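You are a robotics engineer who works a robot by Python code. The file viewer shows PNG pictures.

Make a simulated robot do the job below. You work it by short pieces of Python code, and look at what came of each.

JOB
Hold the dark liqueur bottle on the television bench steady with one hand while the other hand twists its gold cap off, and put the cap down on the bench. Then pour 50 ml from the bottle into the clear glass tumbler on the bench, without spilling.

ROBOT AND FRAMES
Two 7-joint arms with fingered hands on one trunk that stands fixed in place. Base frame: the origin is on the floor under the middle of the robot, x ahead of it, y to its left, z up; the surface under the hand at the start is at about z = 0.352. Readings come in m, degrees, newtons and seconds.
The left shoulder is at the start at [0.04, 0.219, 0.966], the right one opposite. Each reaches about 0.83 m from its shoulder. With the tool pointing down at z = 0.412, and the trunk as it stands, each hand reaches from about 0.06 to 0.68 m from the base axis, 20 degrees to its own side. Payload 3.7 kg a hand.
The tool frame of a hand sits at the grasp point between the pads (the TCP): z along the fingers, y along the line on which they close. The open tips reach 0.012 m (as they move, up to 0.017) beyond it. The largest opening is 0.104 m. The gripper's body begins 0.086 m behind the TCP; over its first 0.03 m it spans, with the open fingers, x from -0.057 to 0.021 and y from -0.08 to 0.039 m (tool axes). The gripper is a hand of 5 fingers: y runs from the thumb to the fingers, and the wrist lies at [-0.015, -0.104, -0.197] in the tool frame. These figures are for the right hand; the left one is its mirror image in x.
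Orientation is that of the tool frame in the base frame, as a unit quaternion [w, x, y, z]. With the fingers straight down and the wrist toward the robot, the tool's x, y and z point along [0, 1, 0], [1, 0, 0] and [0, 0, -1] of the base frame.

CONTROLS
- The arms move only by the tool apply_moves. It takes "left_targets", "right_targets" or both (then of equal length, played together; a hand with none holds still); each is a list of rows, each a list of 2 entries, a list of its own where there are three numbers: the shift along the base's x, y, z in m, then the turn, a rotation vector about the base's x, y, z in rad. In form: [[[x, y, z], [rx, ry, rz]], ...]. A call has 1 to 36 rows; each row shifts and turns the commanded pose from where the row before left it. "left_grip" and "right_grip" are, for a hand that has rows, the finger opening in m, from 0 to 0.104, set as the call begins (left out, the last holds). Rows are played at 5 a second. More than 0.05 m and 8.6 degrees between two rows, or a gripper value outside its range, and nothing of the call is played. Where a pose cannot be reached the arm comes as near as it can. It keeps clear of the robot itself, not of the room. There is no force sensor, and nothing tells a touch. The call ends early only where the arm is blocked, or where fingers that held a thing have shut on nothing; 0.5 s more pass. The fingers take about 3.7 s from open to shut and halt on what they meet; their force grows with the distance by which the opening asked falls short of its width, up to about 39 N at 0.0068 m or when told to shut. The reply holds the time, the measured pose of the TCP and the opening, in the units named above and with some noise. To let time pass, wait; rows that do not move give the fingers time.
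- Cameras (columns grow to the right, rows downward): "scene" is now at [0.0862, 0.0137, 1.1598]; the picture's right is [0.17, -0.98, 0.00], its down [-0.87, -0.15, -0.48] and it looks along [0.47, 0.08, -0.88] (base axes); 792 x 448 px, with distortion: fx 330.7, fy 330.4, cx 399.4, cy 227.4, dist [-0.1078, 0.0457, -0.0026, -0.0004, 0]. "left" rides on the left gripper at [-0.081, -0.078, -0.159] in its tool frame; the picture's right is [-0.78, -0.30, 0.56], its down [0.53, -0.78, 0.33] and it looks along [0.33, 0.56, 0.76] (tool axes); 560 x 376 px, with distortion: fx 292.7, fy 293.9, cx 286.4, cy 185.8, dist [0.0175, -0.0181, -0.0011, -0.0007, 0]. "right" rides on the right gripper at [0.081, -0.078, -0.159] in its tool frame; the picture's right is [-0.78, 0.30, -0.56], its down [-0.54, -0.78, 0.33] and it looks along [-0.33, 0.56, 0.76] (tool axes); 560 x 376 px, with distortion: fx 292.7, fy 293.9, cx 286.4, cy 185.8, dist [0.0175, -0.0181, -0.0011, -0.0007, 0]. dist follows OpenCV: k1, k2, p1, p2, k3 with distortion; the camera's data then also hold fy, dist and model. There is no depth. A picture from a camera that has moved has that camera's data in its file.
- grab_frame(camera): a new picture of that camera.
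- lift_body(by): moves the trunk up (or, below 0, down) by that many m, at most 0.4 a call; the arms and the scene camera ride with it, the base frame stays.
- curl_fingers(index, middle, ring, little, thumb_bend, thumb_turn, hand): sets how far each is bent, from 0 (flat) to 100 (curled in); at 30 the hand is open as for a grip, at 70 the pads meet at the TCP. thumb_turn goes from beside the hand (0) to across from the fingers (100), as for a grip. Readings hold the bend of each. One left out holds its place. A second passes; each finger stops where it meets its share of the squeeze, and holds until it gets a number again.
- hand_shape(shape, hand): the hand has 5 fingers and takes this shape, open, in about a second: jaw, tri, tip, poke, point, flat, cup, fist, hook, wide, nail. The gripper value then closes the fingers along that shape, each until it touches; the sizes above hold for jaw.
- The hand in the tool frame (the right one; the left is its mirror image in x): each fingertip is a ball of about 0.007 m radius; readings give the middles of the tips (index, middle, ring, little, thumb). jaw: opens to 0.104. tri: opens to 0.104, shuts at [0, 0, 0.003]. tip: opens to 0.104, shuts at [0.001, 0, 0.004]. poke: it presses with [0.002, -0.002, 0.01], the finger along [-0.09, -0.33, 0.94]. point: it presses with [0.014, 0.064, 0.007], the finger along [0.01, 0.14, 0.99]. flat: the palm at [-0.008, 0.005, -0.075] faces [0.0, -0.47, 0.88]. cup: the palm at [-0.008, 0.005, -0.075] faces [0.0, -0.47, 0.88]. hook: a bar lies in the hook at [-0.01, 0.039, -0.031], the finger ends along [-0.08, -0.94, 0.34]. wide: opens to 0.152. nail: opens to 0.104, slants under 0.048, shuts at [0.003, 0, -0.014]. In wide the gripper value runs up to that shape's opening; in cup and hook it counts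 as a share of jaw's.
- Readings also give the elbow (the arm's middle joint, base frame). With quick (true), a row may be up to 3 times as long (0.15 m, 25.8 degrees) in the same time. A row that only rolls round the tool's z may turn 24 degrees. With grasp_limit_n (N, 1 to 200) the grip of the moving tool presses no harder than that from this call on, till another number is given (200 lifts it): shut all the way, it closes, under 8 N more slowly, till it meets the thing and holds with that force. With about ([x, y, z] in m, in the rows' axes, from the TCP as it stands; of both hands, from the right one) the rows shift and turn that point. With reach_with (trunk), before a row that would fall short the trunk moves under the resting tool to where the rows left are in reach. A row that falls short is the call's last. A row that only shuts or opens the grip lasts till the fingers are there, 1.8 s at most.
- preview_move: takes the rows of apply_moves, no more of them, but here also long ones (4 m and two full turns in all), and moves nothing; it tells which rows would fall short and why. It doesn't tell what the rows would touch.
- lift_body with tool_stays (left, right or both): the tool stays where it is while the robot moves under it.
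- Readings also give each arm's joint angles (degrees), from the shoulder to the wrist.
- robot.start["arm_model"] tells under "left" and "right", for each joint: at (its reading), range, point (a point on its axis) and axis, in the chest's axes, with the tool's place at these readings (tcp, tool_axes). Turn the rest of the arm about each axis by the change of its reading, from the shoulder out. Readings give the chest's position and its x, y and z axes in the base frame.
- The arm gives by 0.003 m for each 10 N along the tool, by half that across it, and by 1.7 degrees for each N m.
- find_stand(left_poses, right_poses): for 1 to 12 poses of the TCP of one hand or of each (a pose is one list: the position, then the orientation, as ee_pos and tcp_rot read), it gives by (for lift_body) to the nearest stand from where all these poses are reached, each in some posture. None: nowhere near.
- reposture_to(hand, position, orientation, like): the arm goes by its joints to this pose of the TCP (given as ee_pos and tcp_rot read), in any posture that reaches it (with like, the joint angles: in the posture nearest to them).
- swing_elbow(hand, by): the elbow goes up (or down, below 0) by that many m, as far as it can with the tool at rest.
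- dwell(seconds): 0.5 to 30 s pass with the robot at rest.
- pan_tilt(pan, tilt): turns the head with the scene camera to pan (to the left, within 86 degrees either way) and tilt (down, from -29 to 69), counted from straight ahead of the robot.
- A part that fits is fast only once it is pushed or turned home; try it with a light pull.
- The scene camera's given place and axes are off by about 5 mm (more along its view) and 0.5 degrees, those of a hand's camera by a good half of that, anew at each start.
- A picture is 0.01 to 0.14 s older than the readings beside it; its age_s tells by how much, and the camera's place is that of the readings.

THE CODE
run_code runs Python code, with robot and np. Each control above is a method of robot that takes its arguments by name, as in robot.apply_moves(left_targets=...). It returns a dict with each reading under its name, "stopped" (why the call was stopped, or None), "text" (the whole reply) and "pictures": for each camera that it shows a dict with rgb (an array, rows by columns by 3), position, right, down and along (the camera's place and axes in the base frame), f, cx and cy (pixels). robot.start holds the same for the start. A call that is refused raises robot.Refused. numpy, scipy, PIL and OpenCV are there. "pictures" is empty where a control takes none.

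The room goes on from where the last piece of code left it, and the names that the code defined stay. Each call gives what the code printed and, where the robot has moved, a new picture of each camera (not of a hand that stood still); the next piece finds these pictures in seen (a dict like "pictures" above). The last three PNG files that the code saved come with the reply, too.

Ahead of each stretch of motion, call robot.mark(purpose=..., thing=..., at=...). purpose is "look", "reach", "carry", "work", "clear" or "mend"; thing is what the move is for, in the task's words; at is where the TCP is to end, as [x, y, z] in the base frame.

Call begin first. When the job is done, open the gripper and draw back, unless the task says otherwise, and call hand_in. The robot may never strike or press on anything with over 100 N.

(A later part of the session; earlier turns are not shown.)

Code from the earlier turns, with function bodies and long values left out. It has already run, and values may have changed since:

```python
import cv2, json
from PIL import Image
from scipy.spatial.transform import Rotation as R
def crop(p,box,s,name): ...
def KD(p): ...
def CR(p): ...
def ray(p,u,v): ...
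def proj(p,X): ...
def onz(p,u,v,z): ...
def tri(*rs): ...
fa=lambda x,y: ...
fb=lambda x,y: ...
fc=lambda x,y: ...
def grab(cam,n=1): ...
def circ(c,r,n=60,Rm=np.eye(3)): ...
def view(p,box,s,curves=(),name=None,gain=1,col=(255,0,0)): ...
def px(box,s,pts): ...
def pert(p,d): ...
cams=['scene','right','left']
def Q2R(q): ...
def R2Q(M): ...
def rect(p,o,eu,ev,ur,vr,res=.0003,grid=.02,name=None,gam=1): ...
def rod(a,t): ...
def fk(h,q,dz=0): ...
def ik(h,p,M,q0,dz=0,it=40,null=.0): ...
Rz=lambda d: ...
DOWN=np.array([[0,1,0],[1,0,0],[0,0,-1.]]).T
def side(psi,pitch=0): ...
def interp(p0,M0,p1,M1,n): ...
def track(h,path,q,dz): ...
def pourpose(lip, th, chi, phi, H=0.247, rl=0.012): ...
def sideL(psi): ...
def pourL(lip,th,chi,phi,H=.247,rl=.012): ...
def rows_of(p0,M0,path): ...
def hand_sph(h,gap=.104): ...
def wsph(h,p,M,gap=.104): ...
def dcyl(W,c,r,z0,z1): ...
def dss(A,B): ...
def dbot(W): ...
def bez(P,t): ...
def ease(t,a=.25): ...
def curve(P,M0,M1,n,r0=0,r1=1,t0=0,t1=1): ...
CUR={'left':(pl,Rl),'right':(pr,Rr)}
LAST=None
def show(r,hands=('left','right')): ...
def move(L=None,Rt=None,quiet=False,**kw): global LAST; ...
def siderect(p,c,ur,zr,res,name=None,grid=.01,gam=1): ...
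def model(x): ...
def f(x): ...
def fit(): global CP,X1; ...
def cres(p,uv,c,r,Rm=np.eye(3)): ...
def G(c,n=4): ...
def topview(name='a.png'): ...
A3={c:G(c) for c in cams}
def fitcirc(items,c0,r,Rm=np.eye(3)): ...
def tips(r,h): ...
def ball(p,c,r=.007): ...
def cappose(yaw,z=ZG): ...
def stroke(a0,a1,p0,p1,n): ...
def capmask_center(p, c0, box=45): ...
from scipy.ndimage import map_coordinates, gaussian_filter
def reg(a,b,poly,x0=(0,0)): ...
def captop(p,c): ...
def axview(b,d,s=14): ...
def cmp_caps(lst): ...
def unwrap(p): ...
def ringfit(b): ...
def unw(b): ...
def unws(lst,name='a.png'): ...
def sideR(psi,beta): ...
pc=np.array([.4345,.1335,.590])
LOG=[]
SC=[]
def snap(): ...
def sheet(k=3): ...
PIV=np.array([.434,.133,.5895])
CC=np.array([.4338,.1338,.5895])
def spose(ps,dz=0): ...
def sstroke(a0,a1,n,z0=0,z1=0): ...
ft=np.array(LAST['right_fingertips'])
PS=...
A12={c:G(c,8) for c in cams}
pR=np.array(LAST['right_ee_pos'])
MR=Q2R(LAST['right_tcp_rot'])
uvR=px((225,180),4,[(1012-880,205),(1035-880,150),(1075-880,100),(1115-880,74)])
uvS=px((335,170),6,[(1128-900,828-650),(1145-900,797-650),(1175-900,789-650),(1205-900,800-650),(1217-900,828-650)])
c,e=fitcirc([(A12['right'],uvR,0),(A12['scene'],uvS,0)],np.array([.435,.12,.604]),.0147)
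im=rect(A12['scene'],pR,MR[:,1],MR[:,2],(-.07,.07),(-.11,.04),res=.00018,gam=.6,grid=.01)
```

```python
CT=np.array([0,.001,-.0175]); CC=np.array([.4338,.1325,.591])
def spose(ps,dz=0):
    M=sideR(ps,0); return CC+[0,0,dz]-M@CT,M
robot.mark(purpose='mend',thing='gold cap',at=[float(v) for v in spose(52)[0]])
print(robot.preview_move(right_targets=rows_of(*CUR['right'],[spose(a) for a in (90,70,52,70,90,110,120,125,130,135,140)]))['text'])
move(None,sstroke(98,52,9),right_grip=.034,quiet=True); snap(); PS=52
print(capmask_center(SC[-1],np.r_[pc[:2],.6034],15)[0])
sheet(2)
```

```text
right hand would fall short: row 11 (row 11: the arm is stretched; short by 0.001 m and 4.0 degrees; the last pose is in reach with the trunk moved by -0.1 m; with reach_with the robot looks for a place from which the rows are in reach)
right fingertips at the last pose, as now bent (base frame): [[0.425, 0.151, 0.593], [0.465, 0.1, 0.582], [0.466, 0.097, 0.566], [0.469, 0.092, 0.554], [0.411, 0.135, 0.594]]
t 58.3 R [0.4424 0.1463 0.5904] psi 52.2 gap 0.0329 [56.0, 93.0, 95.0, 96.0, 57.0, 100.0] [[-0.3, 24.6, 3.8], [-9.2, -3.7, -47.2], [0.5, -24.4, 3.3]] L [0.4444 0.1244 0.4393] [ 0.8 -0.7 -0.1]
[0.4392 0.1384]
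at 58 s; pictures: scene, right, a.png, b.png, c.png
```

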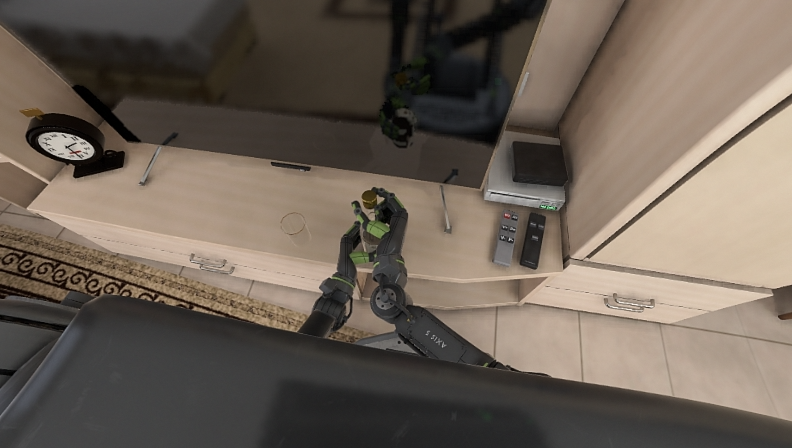

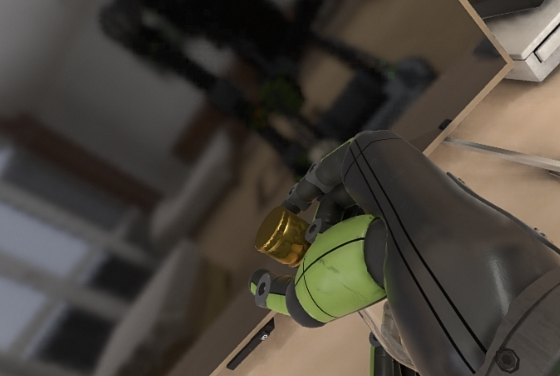

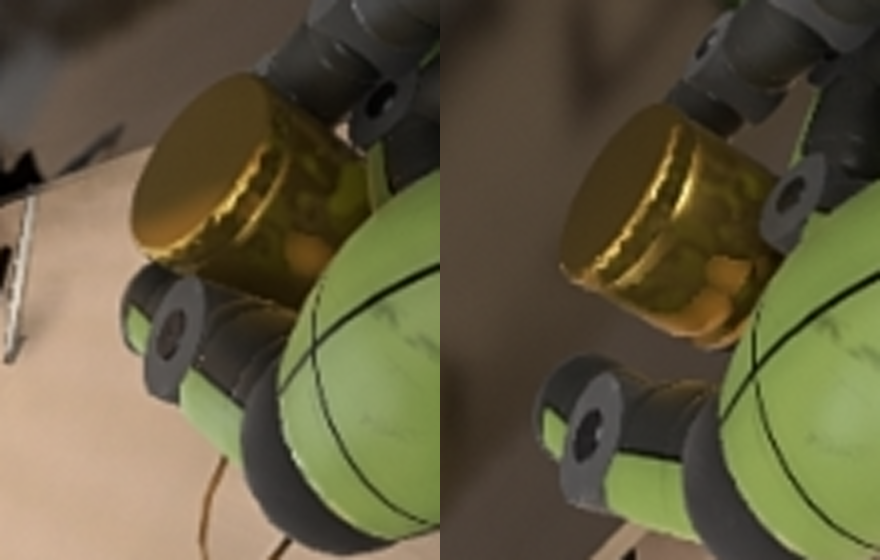

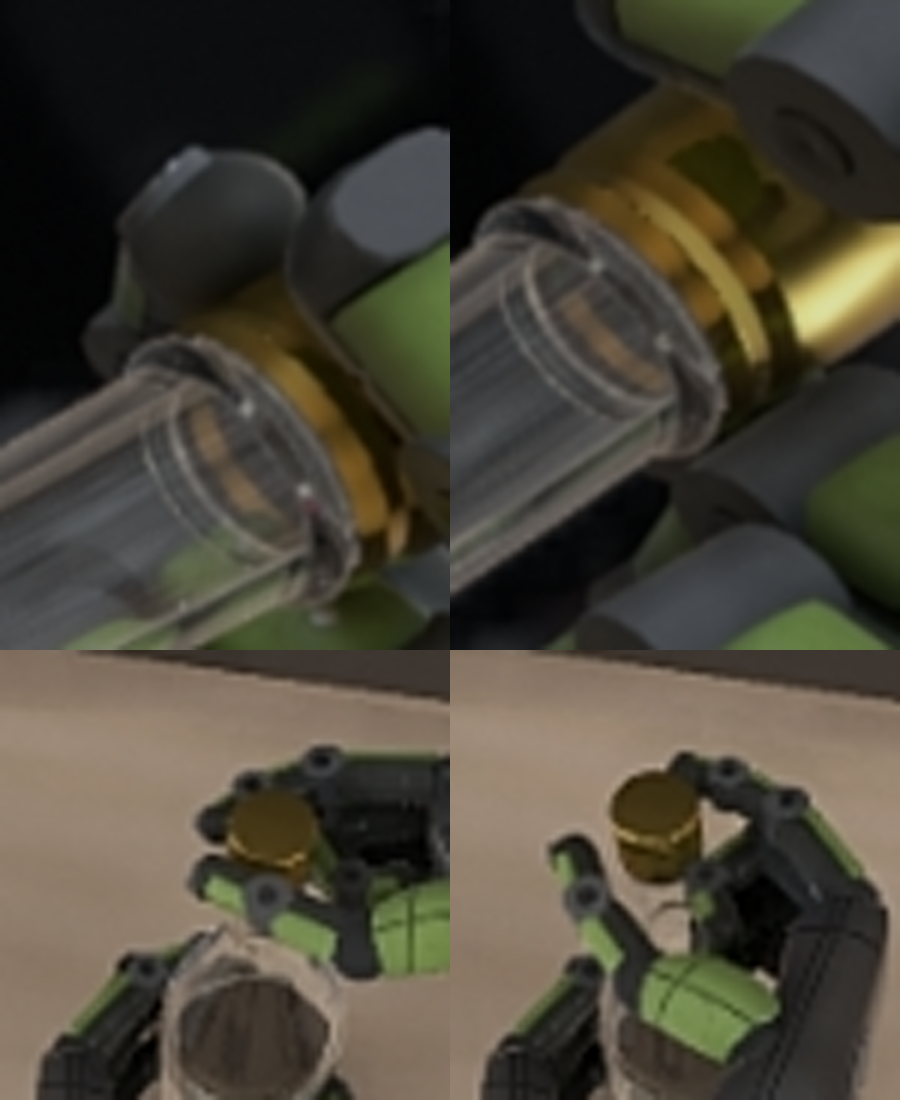

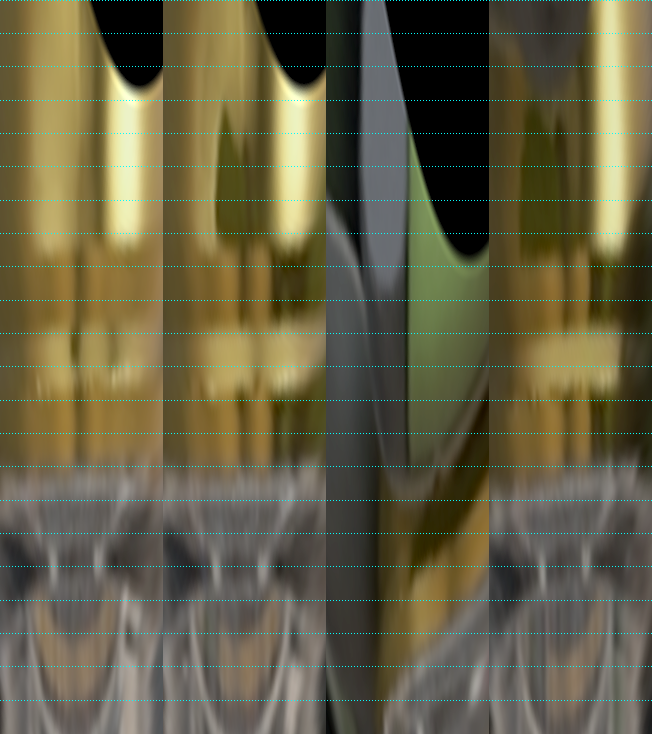

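```python
robot.mark(purpose='work',thing='gold cap',at=[float(v) for v in spose(125)[0]])
LAST=robot.curl_fingers(index=85,middle=100,ring=100,little=100,thumb_bend=85,hand='right'); snap(); print(LAST['text'])
def handview(name='c.png'):
    pR=np.array(LAST['right_ee_pos']); MR=Q2R(LAST['right_tcp_rot'])
    im=rect(G('scene',6),pR,MR[:,1],MR[:,2],(-.07,.07),(-.11,.04),res=.00018,gam=.6,grid=.01)
    for t in np.array(LAST['right_fingertips'])[[0,4]]: cv2.circle(im,(int((t[1]+.07)/.00018),int((t[2]+.11)/.00018)),39,(255,0,0),1)
    Image.fromarray(im).save(name)
sheet(2); handview()
```

```text
t 59.4 R [0.4408 0.1464 0.5873] psi 52.3 gap 0.0142 [57.0, 100.0, 100.0, 100.0, 67.0, 100.0] [[12.7, 23.1, 4.0], [-9.6, -3.7, -62.6], [5.4, -3.6, -1.1]] L [0.4457 0.1223 0.4402] [ 1.2 -0.7 -0.3]
t: 59.4
left_ee_pos: [0.4457, 0.1223, 0.4402]
left_tcp_rot: [0.646, 0.298, 0.644, -0.281]
left_finger_gap: 0.0483
left_shape: jaw
left_bend: [48.0, 48.0, 48.0, 47.0, 55.0, 100.0]
left_fingertips: [[-0.0051, 0.0356, 0.0041], [0.011, 0.0362, 0.0036], [0.0283, 0.0365, 0.0007], [0.0417, 0.0408, -0.0123], [-0.0003, -0.0366, 0.003]]
left_joint angles: [-2.0, -2.7, 1.8, 45.5, 162.0, -47.8, -81.7]
left_elbow: [0.0516, 0.2058, 0.647]
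right_ee_pos: [0.4408, 0.1464, 0.5873]
right_tcp_rot: [-0.315, 0.638, 0.308, 0.631]
right_finger_gap: 0.0142
right_shape: fingers
right_bend: [57.0, 100.0, 100.0, 100.0, 67.0, 100.0]
right_fingertips: [[0.0127, 0.0231, 0.004], [-0.0096, -0.0037, -0.0626], [-0.0251, -0.0096, -0.0621], [-0.0363, -0.0105, -0.0669], [0.0054, -0.0036, -0.0011]]
right_joint angles: [6.5, -3.2, -58.7, 71.8, -97.9, -43.6, -162.6]
right_elbow: [0.0863, -0.1841, 0.6536]
trunk travel left (down, up): [-0.202, 0.27]
chest position: [-0.0003, 0.0002, 0.9701]
chest axes: [[1.0, 0.0, -0.0001], [0.0, 1.0, -0.0009], [0.0001, 0.0009, 1.0]]
head pan, tilt: [10.0, 61.6]
at 59 s; pictures: scene, right, a.png, b.png, c.png
```

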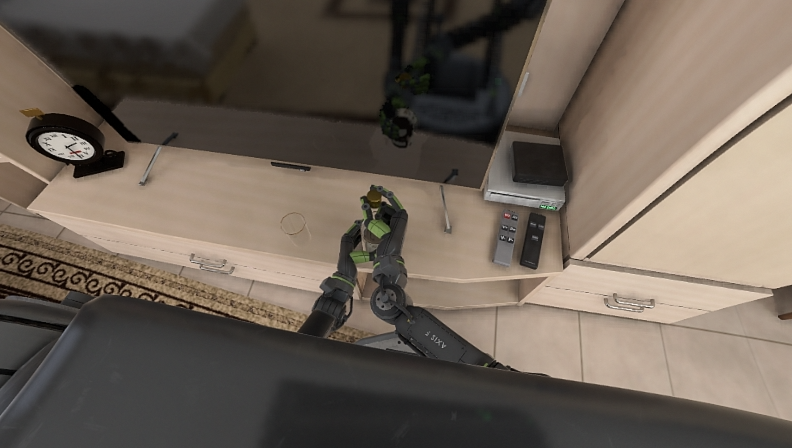

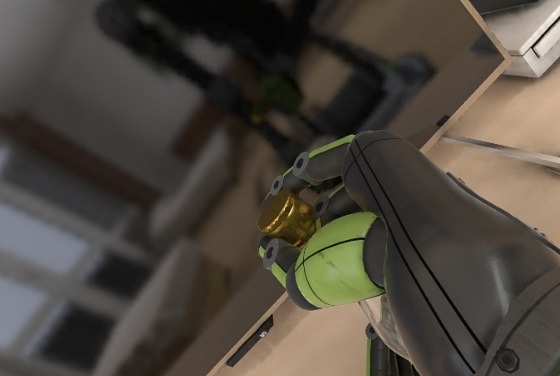

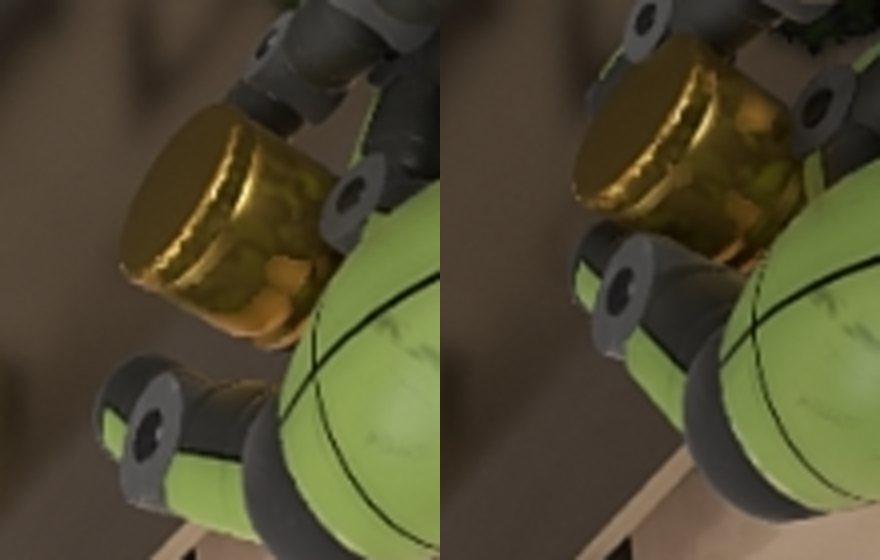

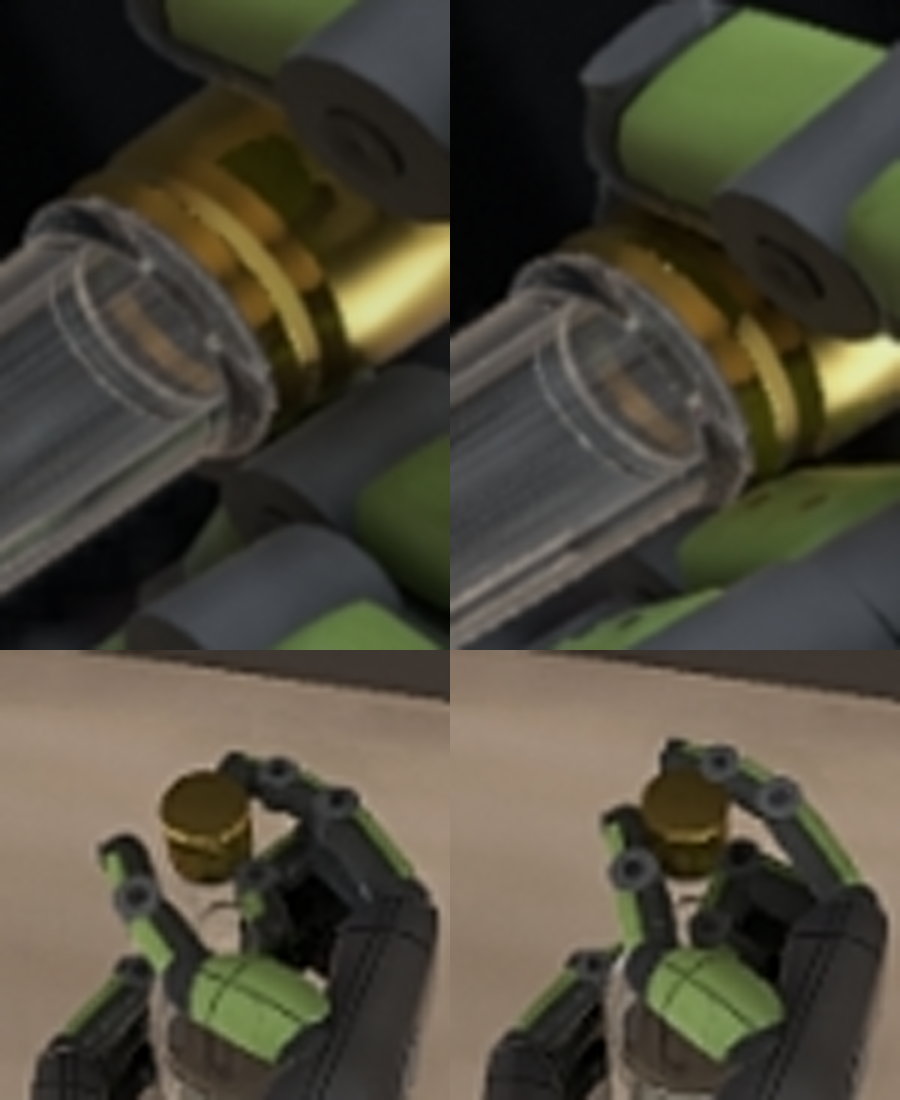

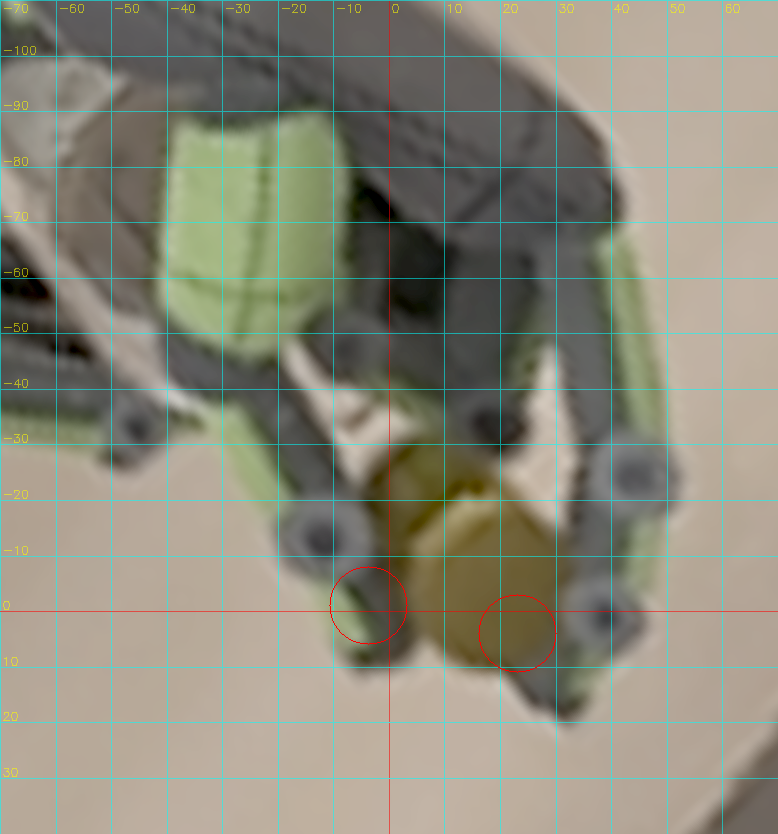

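```python
CT=np.array([0,.0105,-.014]); CC=np.array([.436,.132,.588])
def qstroke(a0,steps):
    e=CUR['right'][0]-spose(a0)[0]; out=[]
    for a in np.cumsum(steps):
        p,M=spose(a0+a); out.append((p+e*max(0,1-a/20),M))
    return out
path=qstroke(52,[5,13,19,18,10,3])
print(robot.preview_move(right_targets=rows_of(*CUR['right'],path))['text'])
move(None,path,quick=True); snap(); PS=120
sheet(2); unws([A3['left'],LOG[-3][1],LOG[-2][1],LOG[-1][1]],'a.png'); handview()
```

```text
every row is in reach
right fingertips at the last pose, as now bent (base frame): [[0.436, 0.154, 0.6], [0.447, 0.082, 0.578], [0.441, 0.08, 0.563], [0.443, 0.075, 0.552], [0.416, 0.135, 0.593]]
t 61.1 stopped None chest [0.0022, -0.0009, 0.9699]
left [0.4449 0.1257 0.438 ] err mm [-0.7 -2.9  0. ] deg [ 0.91 -0.14  0.2 ] gap 0.0483 q [-2.0, -2.7, 2.1, 45.3, 162.3, -47.7, -81.5]
right [0.4194 0.1371 0.586 ] err mm [-0.5 -1.8 -2. ] deg [-1.27  0.55 -0.16] gap 0.0168 q [56.3, 8.6, -117.9, 52.1, -137.4, -48.8, -65.2]
t 61.1 R [0.4194 0.1371 0.586 ] psi 119.8 gap 0.0168 [52.0, 98.0, 100.0, 100.0, 68.0, 100.0] [[13.6, 28.9, 4.8], [-10.3, -8.5, -55.2], [2.9, -1.0, -1.5]] L [0.4449 0.1257 0.438 ] [ 0.9 -0.1  0.2]
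at 61 s; pictures: scene, right, b.png, a.png, c.png
```

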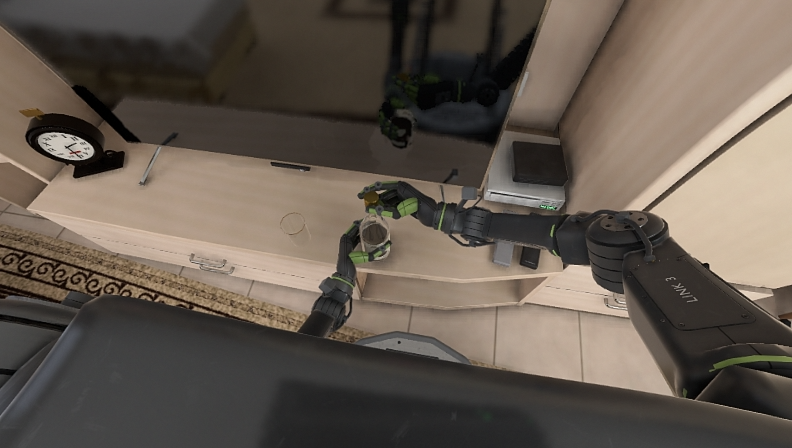

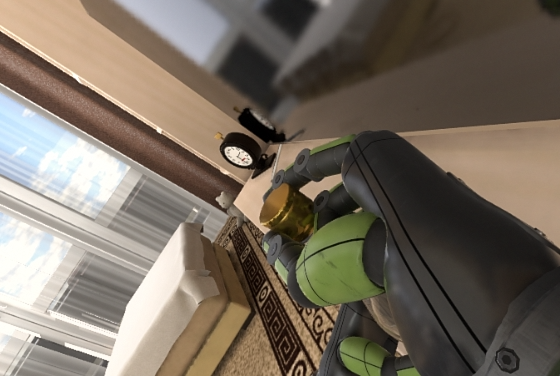

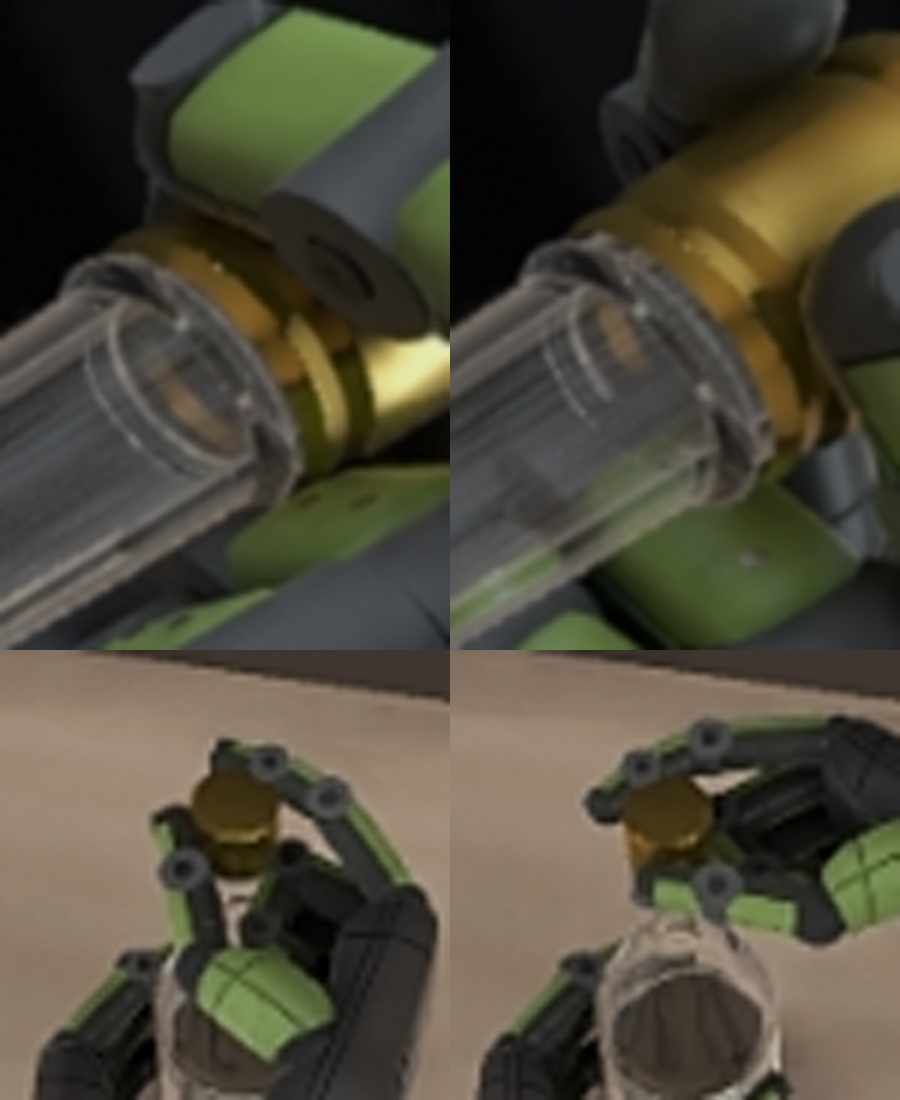

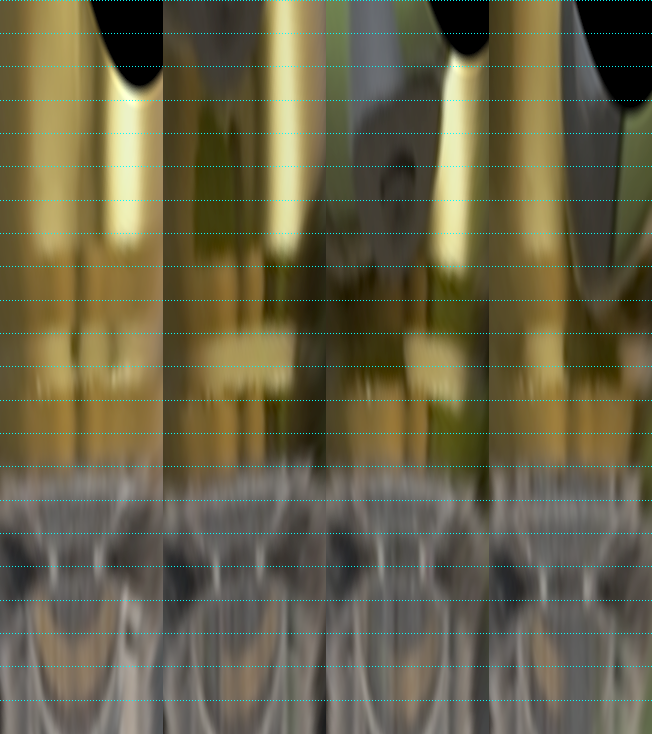

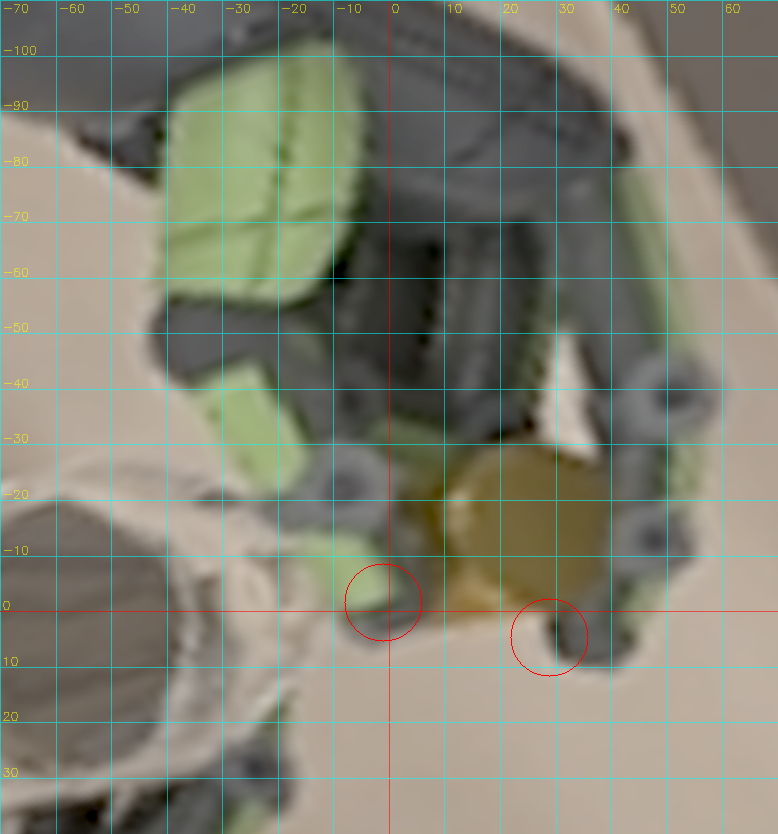

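```python
PT=np.array([.436,.133,.626])
robot.mark(purpose='reach',thing='gold cap',at=[.436,.133,.593])
LAST=robot.curl_fingers(index=42,thumb_bend=45,hand='right')
p0,M0=CUR['right']
N=22; path=[]
for t in np.linspace(0,1,N+1)[1:]:
    b=90*ease((t-.08)/.72,.25); ps=120-14*ease(t/.3,.4)-46*ease((t-.5)/.5,.35); M=sideR(ps,b)
    u=ease(t/.3,.4); path.append((np.array([.436,.133,.588])+(1-u)*(p0-[.436,.133,.588])-u*.038*M[:,2],M))
rr=rows_of(p0,M0,path); print(np.linalg.norm(rr,axis=2).max(0))
pv=robot.preview_move(right_targets=rr)['text']; print(pv); print(LAST['right_fingertips'])
if pv.startswith('every') and np.linalg.norm(rr,axis=2).max(0)[1]<.15:
    move(None,path); LAST=robot.hand_shape(shape='tri',hand='right'); snap()
    print(capmask_center(LOG[-1][0],np.r_[pc[:2],.604]))
    unws([A3['left'],LOG[-2][1],LOG[-1][1]],'a.png'); siderect(LOG[-1][1],pc[:2],(-.055,.075),(-.03,.27),.0003,'b.png');
```

```text
[0.0127 0.1491]
every row is in reach
right fingertips at the last pose, as now bent (base frame): [[0.478, 0.123, 0.619], [0.427, 0.129, 0.684], [0.414, 0.116, 0.688], [0.408, 0.106, 0.693], [0.408, 0.147, 0.625]]
[[0.0133, 0.0416, 0.0068], [-0.0073, -0.005, -0.0577], [-0.0251, -0.0096, -0.0621], [-0.0363, -0.0105, -0.0669], [-0.0009, -0.0299, 0.0001]]
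t 68.6 stopped None chest [0.0009, 0.0012, 0.9688]
left [0.4445 0.1231 0.4395] err mm [-1.1 -5.5  1.5] deg [ 1.   -0.54 -0.09] gap 0.0482 q [-1.9, -2.7, 2.0, 44.9, 162.2, -48.3, -81.6]
right [0.4357 0.1326 0.6254] err mm [-0.3 -0.4 -0.6] deg [ 0.2   0.11 -0.25] gap 0.069 q [67.6, -14.4, -94.1, 74.3, -143.7, 104.1, -62.4]
t 69.5 R [0.4358 0.1326 0.6254] psi 59.7 gap 0.0941 [30.0, 33.0, 97.0, 98.0, 35.0, 98.0] [[8.7, 58.6, 2.8], [-8.8, 53.9, 4.0], [0.3, -58.4, 2.0]] L [0.4445 0.1231 0.4395] [ 1.  -0.5 -0.1]
(array([0.4351, 0.1337]), 1774.5)
at 70 s; pictures: scene, right, a.png, b.png
```

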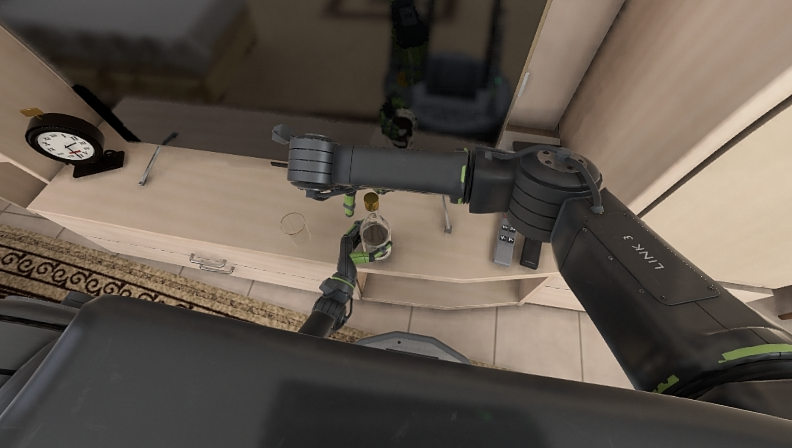

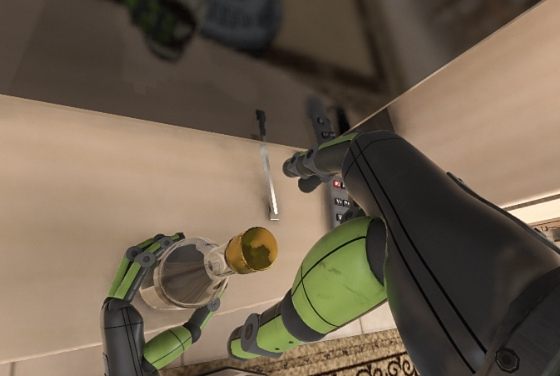

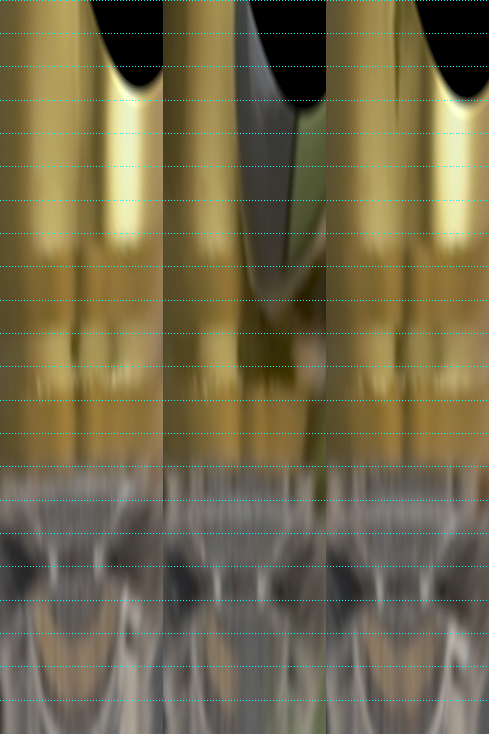

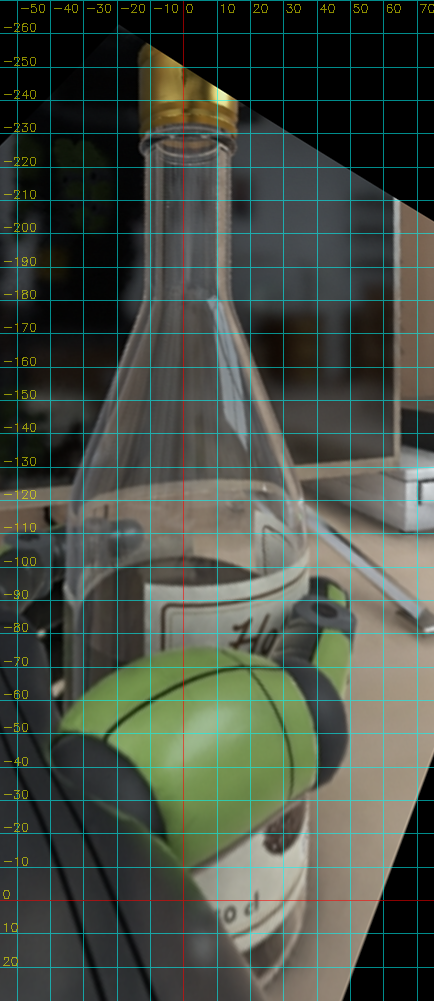

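```python
PIV=np.array([.4357,.1342,.592])
def rise(b):
    im=unw(b).astype(float).mean(2); seg=im[520:,40:115]; hp=(seg-gaussian_filter(seg,(0,6))); v=gaussian_filter(hp[:,:35].max(1)+hp[:,40:].max(1),4)
    return (520+np.argmax(v)-566)*.03
p0,M0=CUR['right']
move(None,curve([p0,np.r_[PIV[:2],.61],PIV],M0,M0,8),right_grip=.04,quiet=True)
robot.mark(purpose='work',thing='gold cap',at=[float(v) for v in PIV])
move(None,[CUR['right']],right_grip=.021,grasp_limit_n=12,quiet=True); snap()
move(None,stroke(-30,22,PIV,PIV+[0,0,.0005],8),quiet=True); snap()
print([round(rise(b),2) for a,b,_ in LOG[-5:]])
sheet(2)
```

```text
t 72.9 R [0.4331 0.1333 0.5908] psi 59.7 gap 0.0273 [60.0, 61.0, 98.0, 100.0, 60.0, 100.0] [[8.8, 20.7, 3.6], [-9.2, 19.9, 2.6], [0.5, -19.2, 2.3]] L [0.4447 0.1231 0.4394] [ 1.  -0.5 -0.1]
t 74.8 R [0.4347 0.1319 0.5925] psi 111.8 gap 0.0256 [60.0, 61.0, 100.0, 100.0, 61.0, 100.0] [[9.3, 19.8, 4.1], [-8.4, 19.0, 2.0], [0.0, -19.5, 2.2]] L [0.4446 0.1231 0.4395] [ 0.9 -0.8 -0.1]
[np.float64(-0.15), np.float64(0.63), np.float64(0.75), np.float64(0.69), np.float64(1.11)]
at 75 s; pictures: scene, right, a.png, b.png, c.png
```

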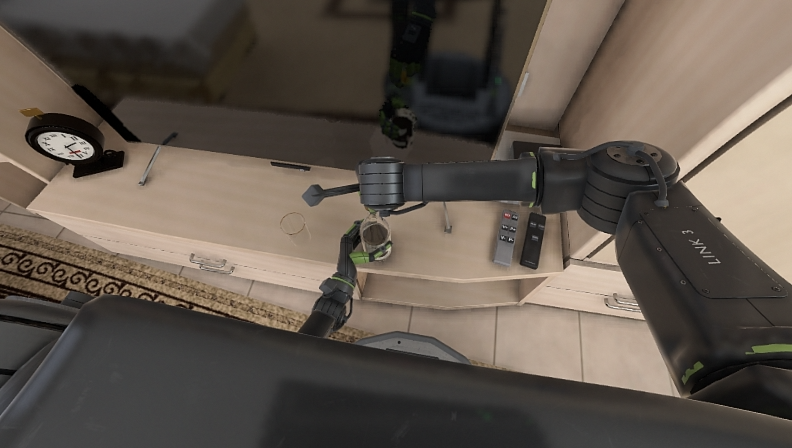

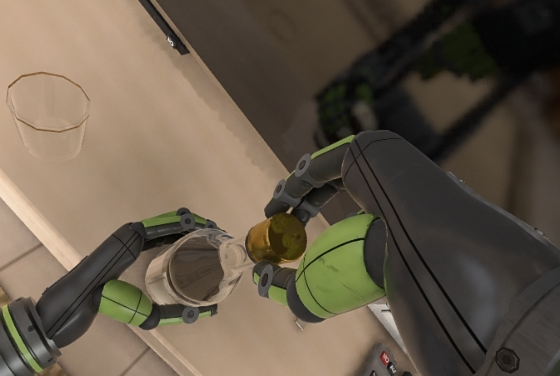

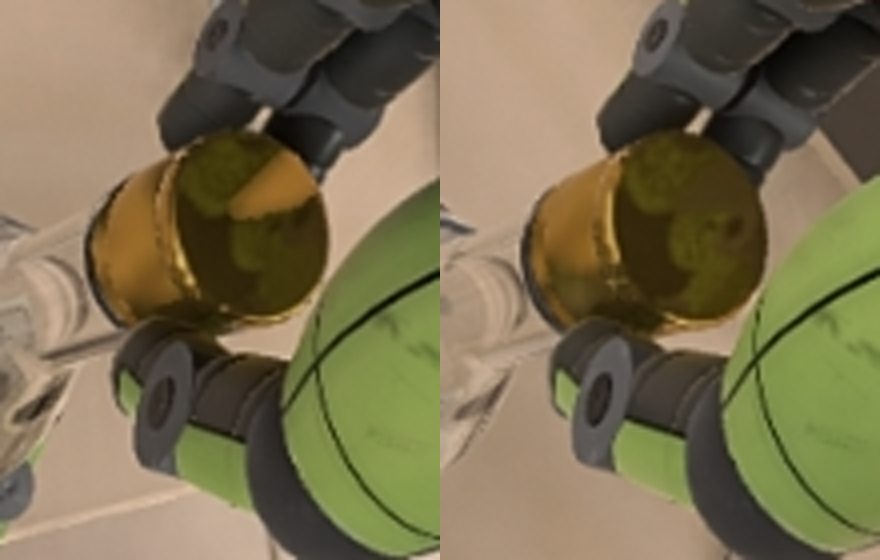

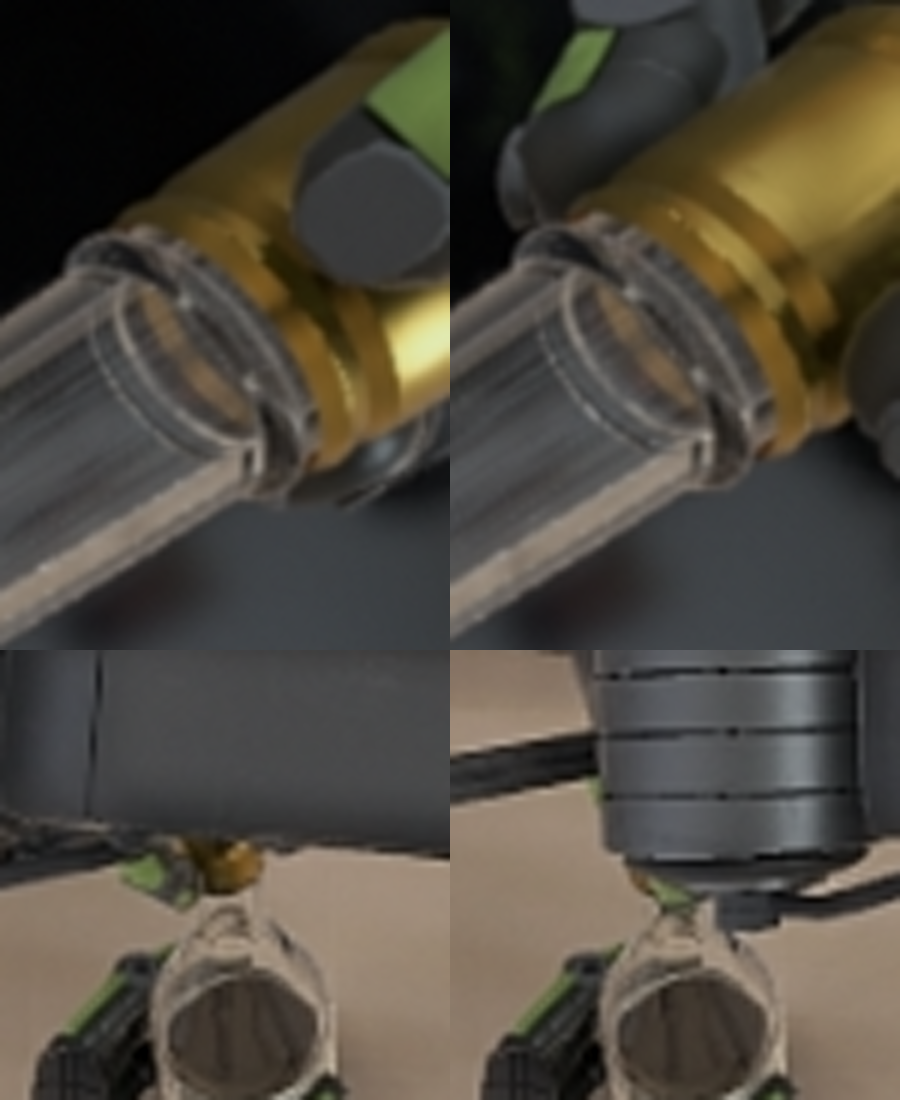

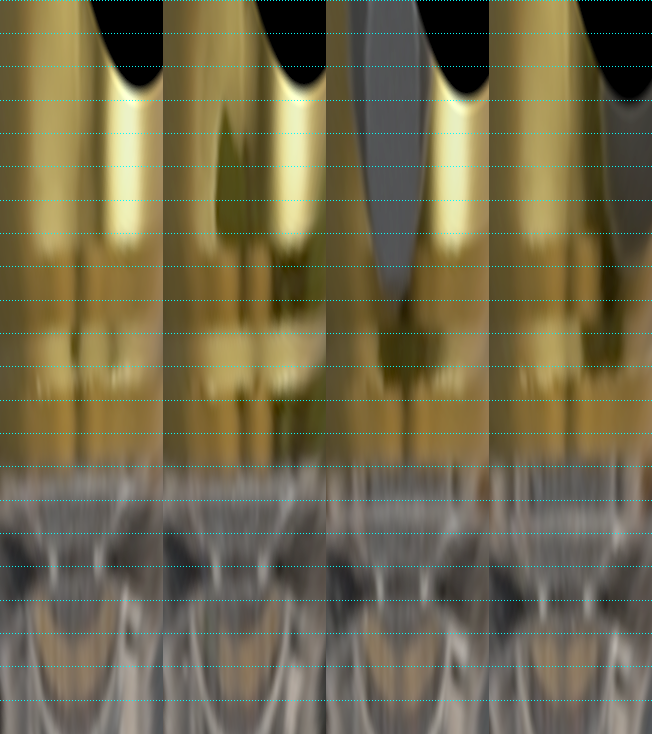

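```python
path=stroke(22,88,PIV+[0,0,.0005],PIV+[0,0,.0012],10)
pv=robot.preview_move(right_targets=rows_of(*CUR['right'],path))['text']; print(pv)
if pv.startswith('every'):
    move(None,path); snap(); print(LAST['right_elbow'],[round(rise(b),2) for a,b,_ in LOG[-3:]]); sheet(2)
```

```text
every row is in reach
right fingertips at the last pose, as now bent (base frame): [[0.426, 0.154, 0.589], [0.444, 0.152, 0.59], [0.459, 0.129, 0.658], [0.471, 0.126, 0.664], [0.434, 0.115, 0.59]]
t 78.1 stopped None chest [0.0023, 0.0012, 0.9692]
left [0.4444 0.1229 0.4398] err mm [-1.2 -5.7  1.8] deg [ 1.09 -0.93 -0.02] gap 0.0482 q [-1.5, -2.8, 2.2, 44.0, 162.2, -49.1, -82.1]
right [0.435  0.1344 0.5929] err mm [-0.7  0.2 -0.3] deg [-0.34  0.24 -0.52] gap 0.0252 q [100.2, -12.0, -146.1, 75.4, -165.1, -14.7, -86.5]
t 78.1 R [0.435  0.1344 0.5929] psi 177.5 gap 0.0252 [60.0, 61.0, 100.0, 100.0, 61.0, 100.0] [[9.3, 19.8, 4.1], [-8.4, 19.0, 2.0], [0.0, -19.5, 2.2]] L [0.4444 0.1229 0.4398] [ 1.1 -0.9 -0. ]
[0.3446, -0.1408, 1.0055] [np.float64(0.69), np.float64(1.11), np.float64(1.2)]
at 78 s; pictures: scene, right, a.png, b.png, c.png
```

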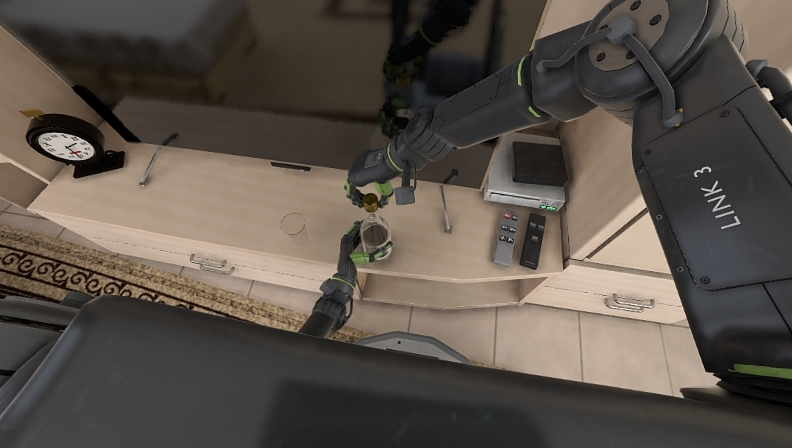

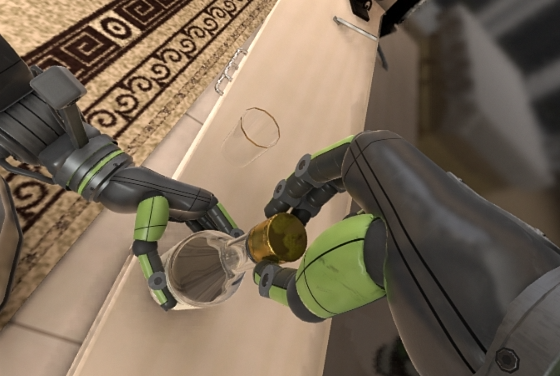

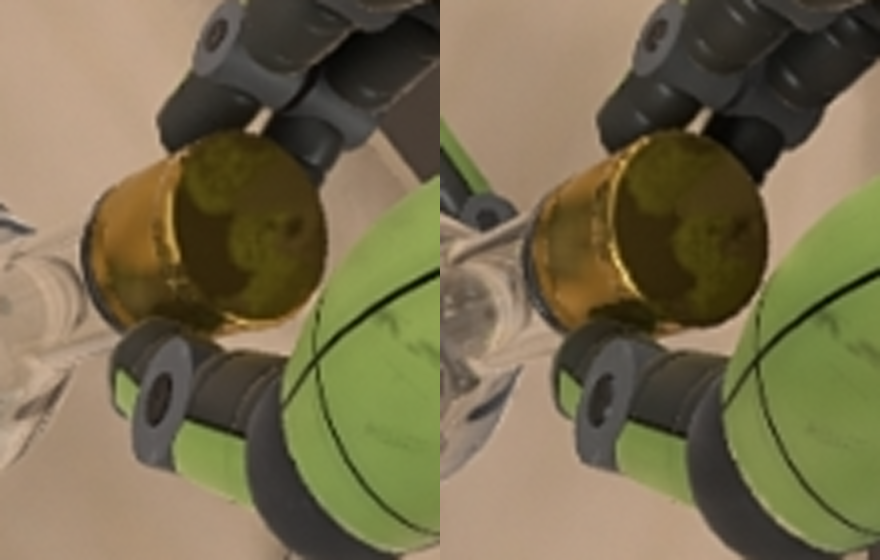

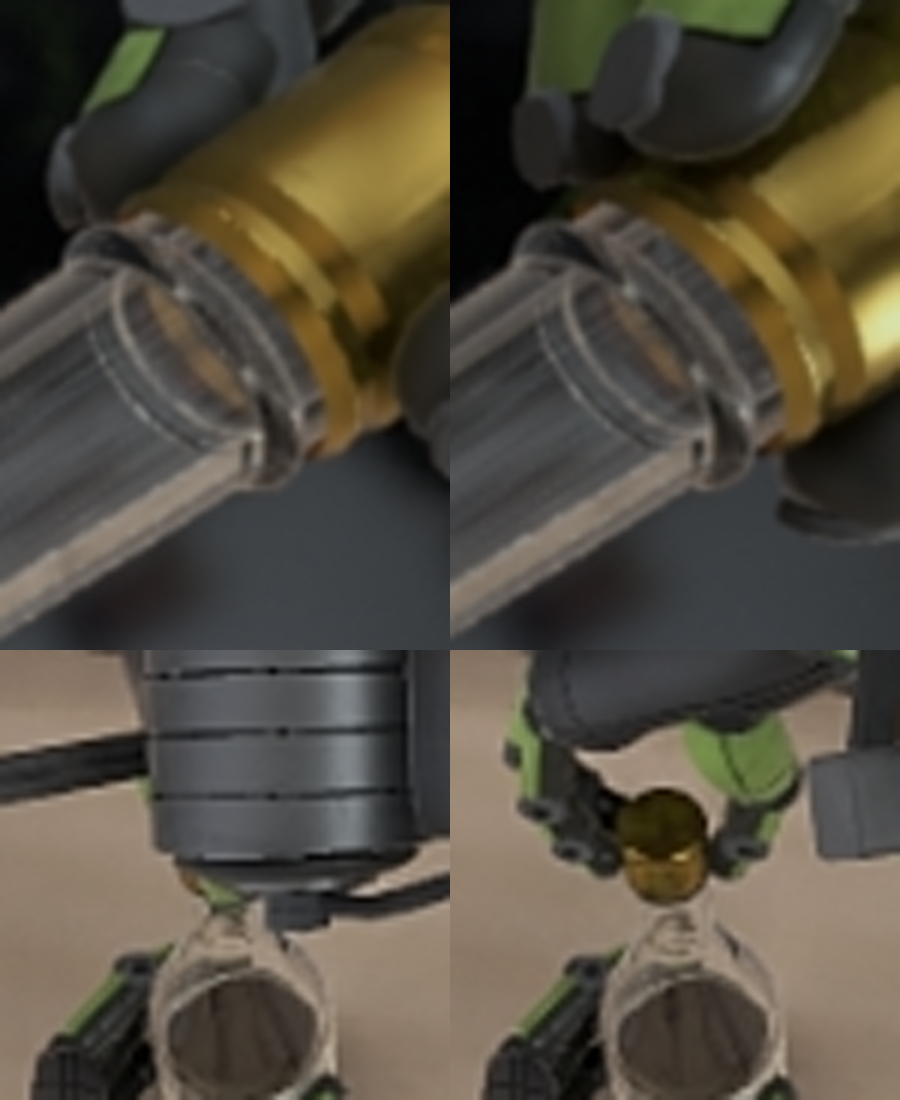

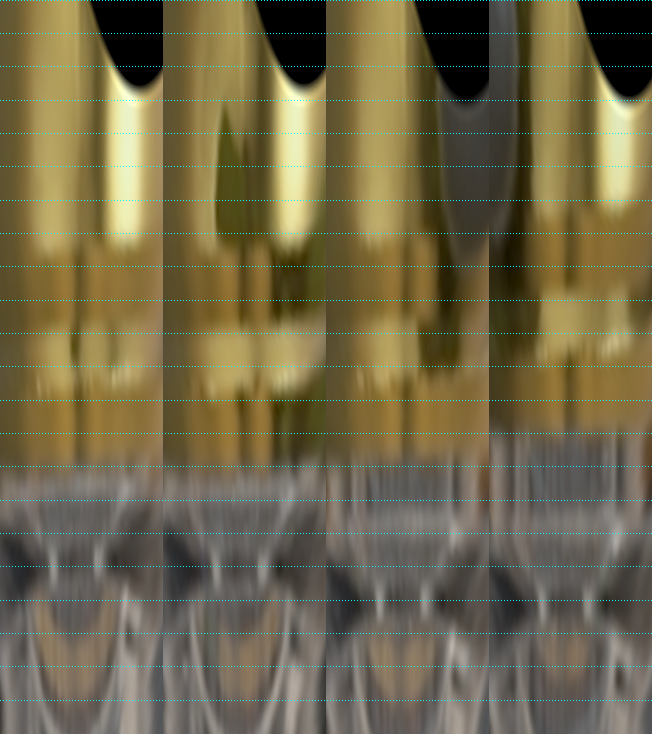

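```python
def regrip_stroke(z0,pull=.002):
    p0,M0=CUR['right']; a0=np.degrees(R.from_matrix(M0@DOWN.T).as_rotvec()[2])
    robot.mark(purpose='work',thing='gold cap',at=[float(v) for v in PIV+[0,0,z0+.0015]])
    r=move(None,[(p0,M0)]+stroke(a0,-30,p0,PIV+[0,0,z0],17),right_grip=.046,quiet=True)
    if r['stopped']: return
    move(None,[CUR['right']],right_grip=.021,quiet=True); snap()
    path=stroke(-30,88,PIV+[0,0,z0],PIV+[0,0,z0+.0015],17)
    path=[(p+[0,0,pull*max(0,(i-12)/4)],M) for i,(p,M) in enumerate(path)]
    move(None,path,quiet=True); snap()
def neck(k=3):
    Image.fromarray(np.hstack([siderect(b,pc[:2],(-.022,.022),(.21,.265),.0001,grid=.005) for a,b,_ in LOG[-k:]])).save('a.png')
regrip_stroke(.0015); neck()
```

```text
t 84.1 R [0.4339 0.1352 0.5938] psi 59.7 gap 0.0275 [59.0, 61.0, 98.0, 99.0, 59.0, 100.0] [[8.0, 21.4, 3.2], [-8.8, 20.1, 2.8], [-0.6, -20.3, 1.4]] L [0.4447 0.1228 0.4398] [ 1.2 -0.6 -0.2]
t 89.0 R [0.435  0.1327 0.5975] psi 177.9 gap 0.0256 [60.0, 62.0, 100.0, 100.0, 60.0, 100.0] [[9.3, 18.3, 4.0], [-9.1, 19.1, 2.6], [-1.3, -20.0, 3.0]] L [0.4445 0.123  0.4394] [ 1.  -0.5 -0.1]
at 89 s; pictures: scene, right, a.png
```

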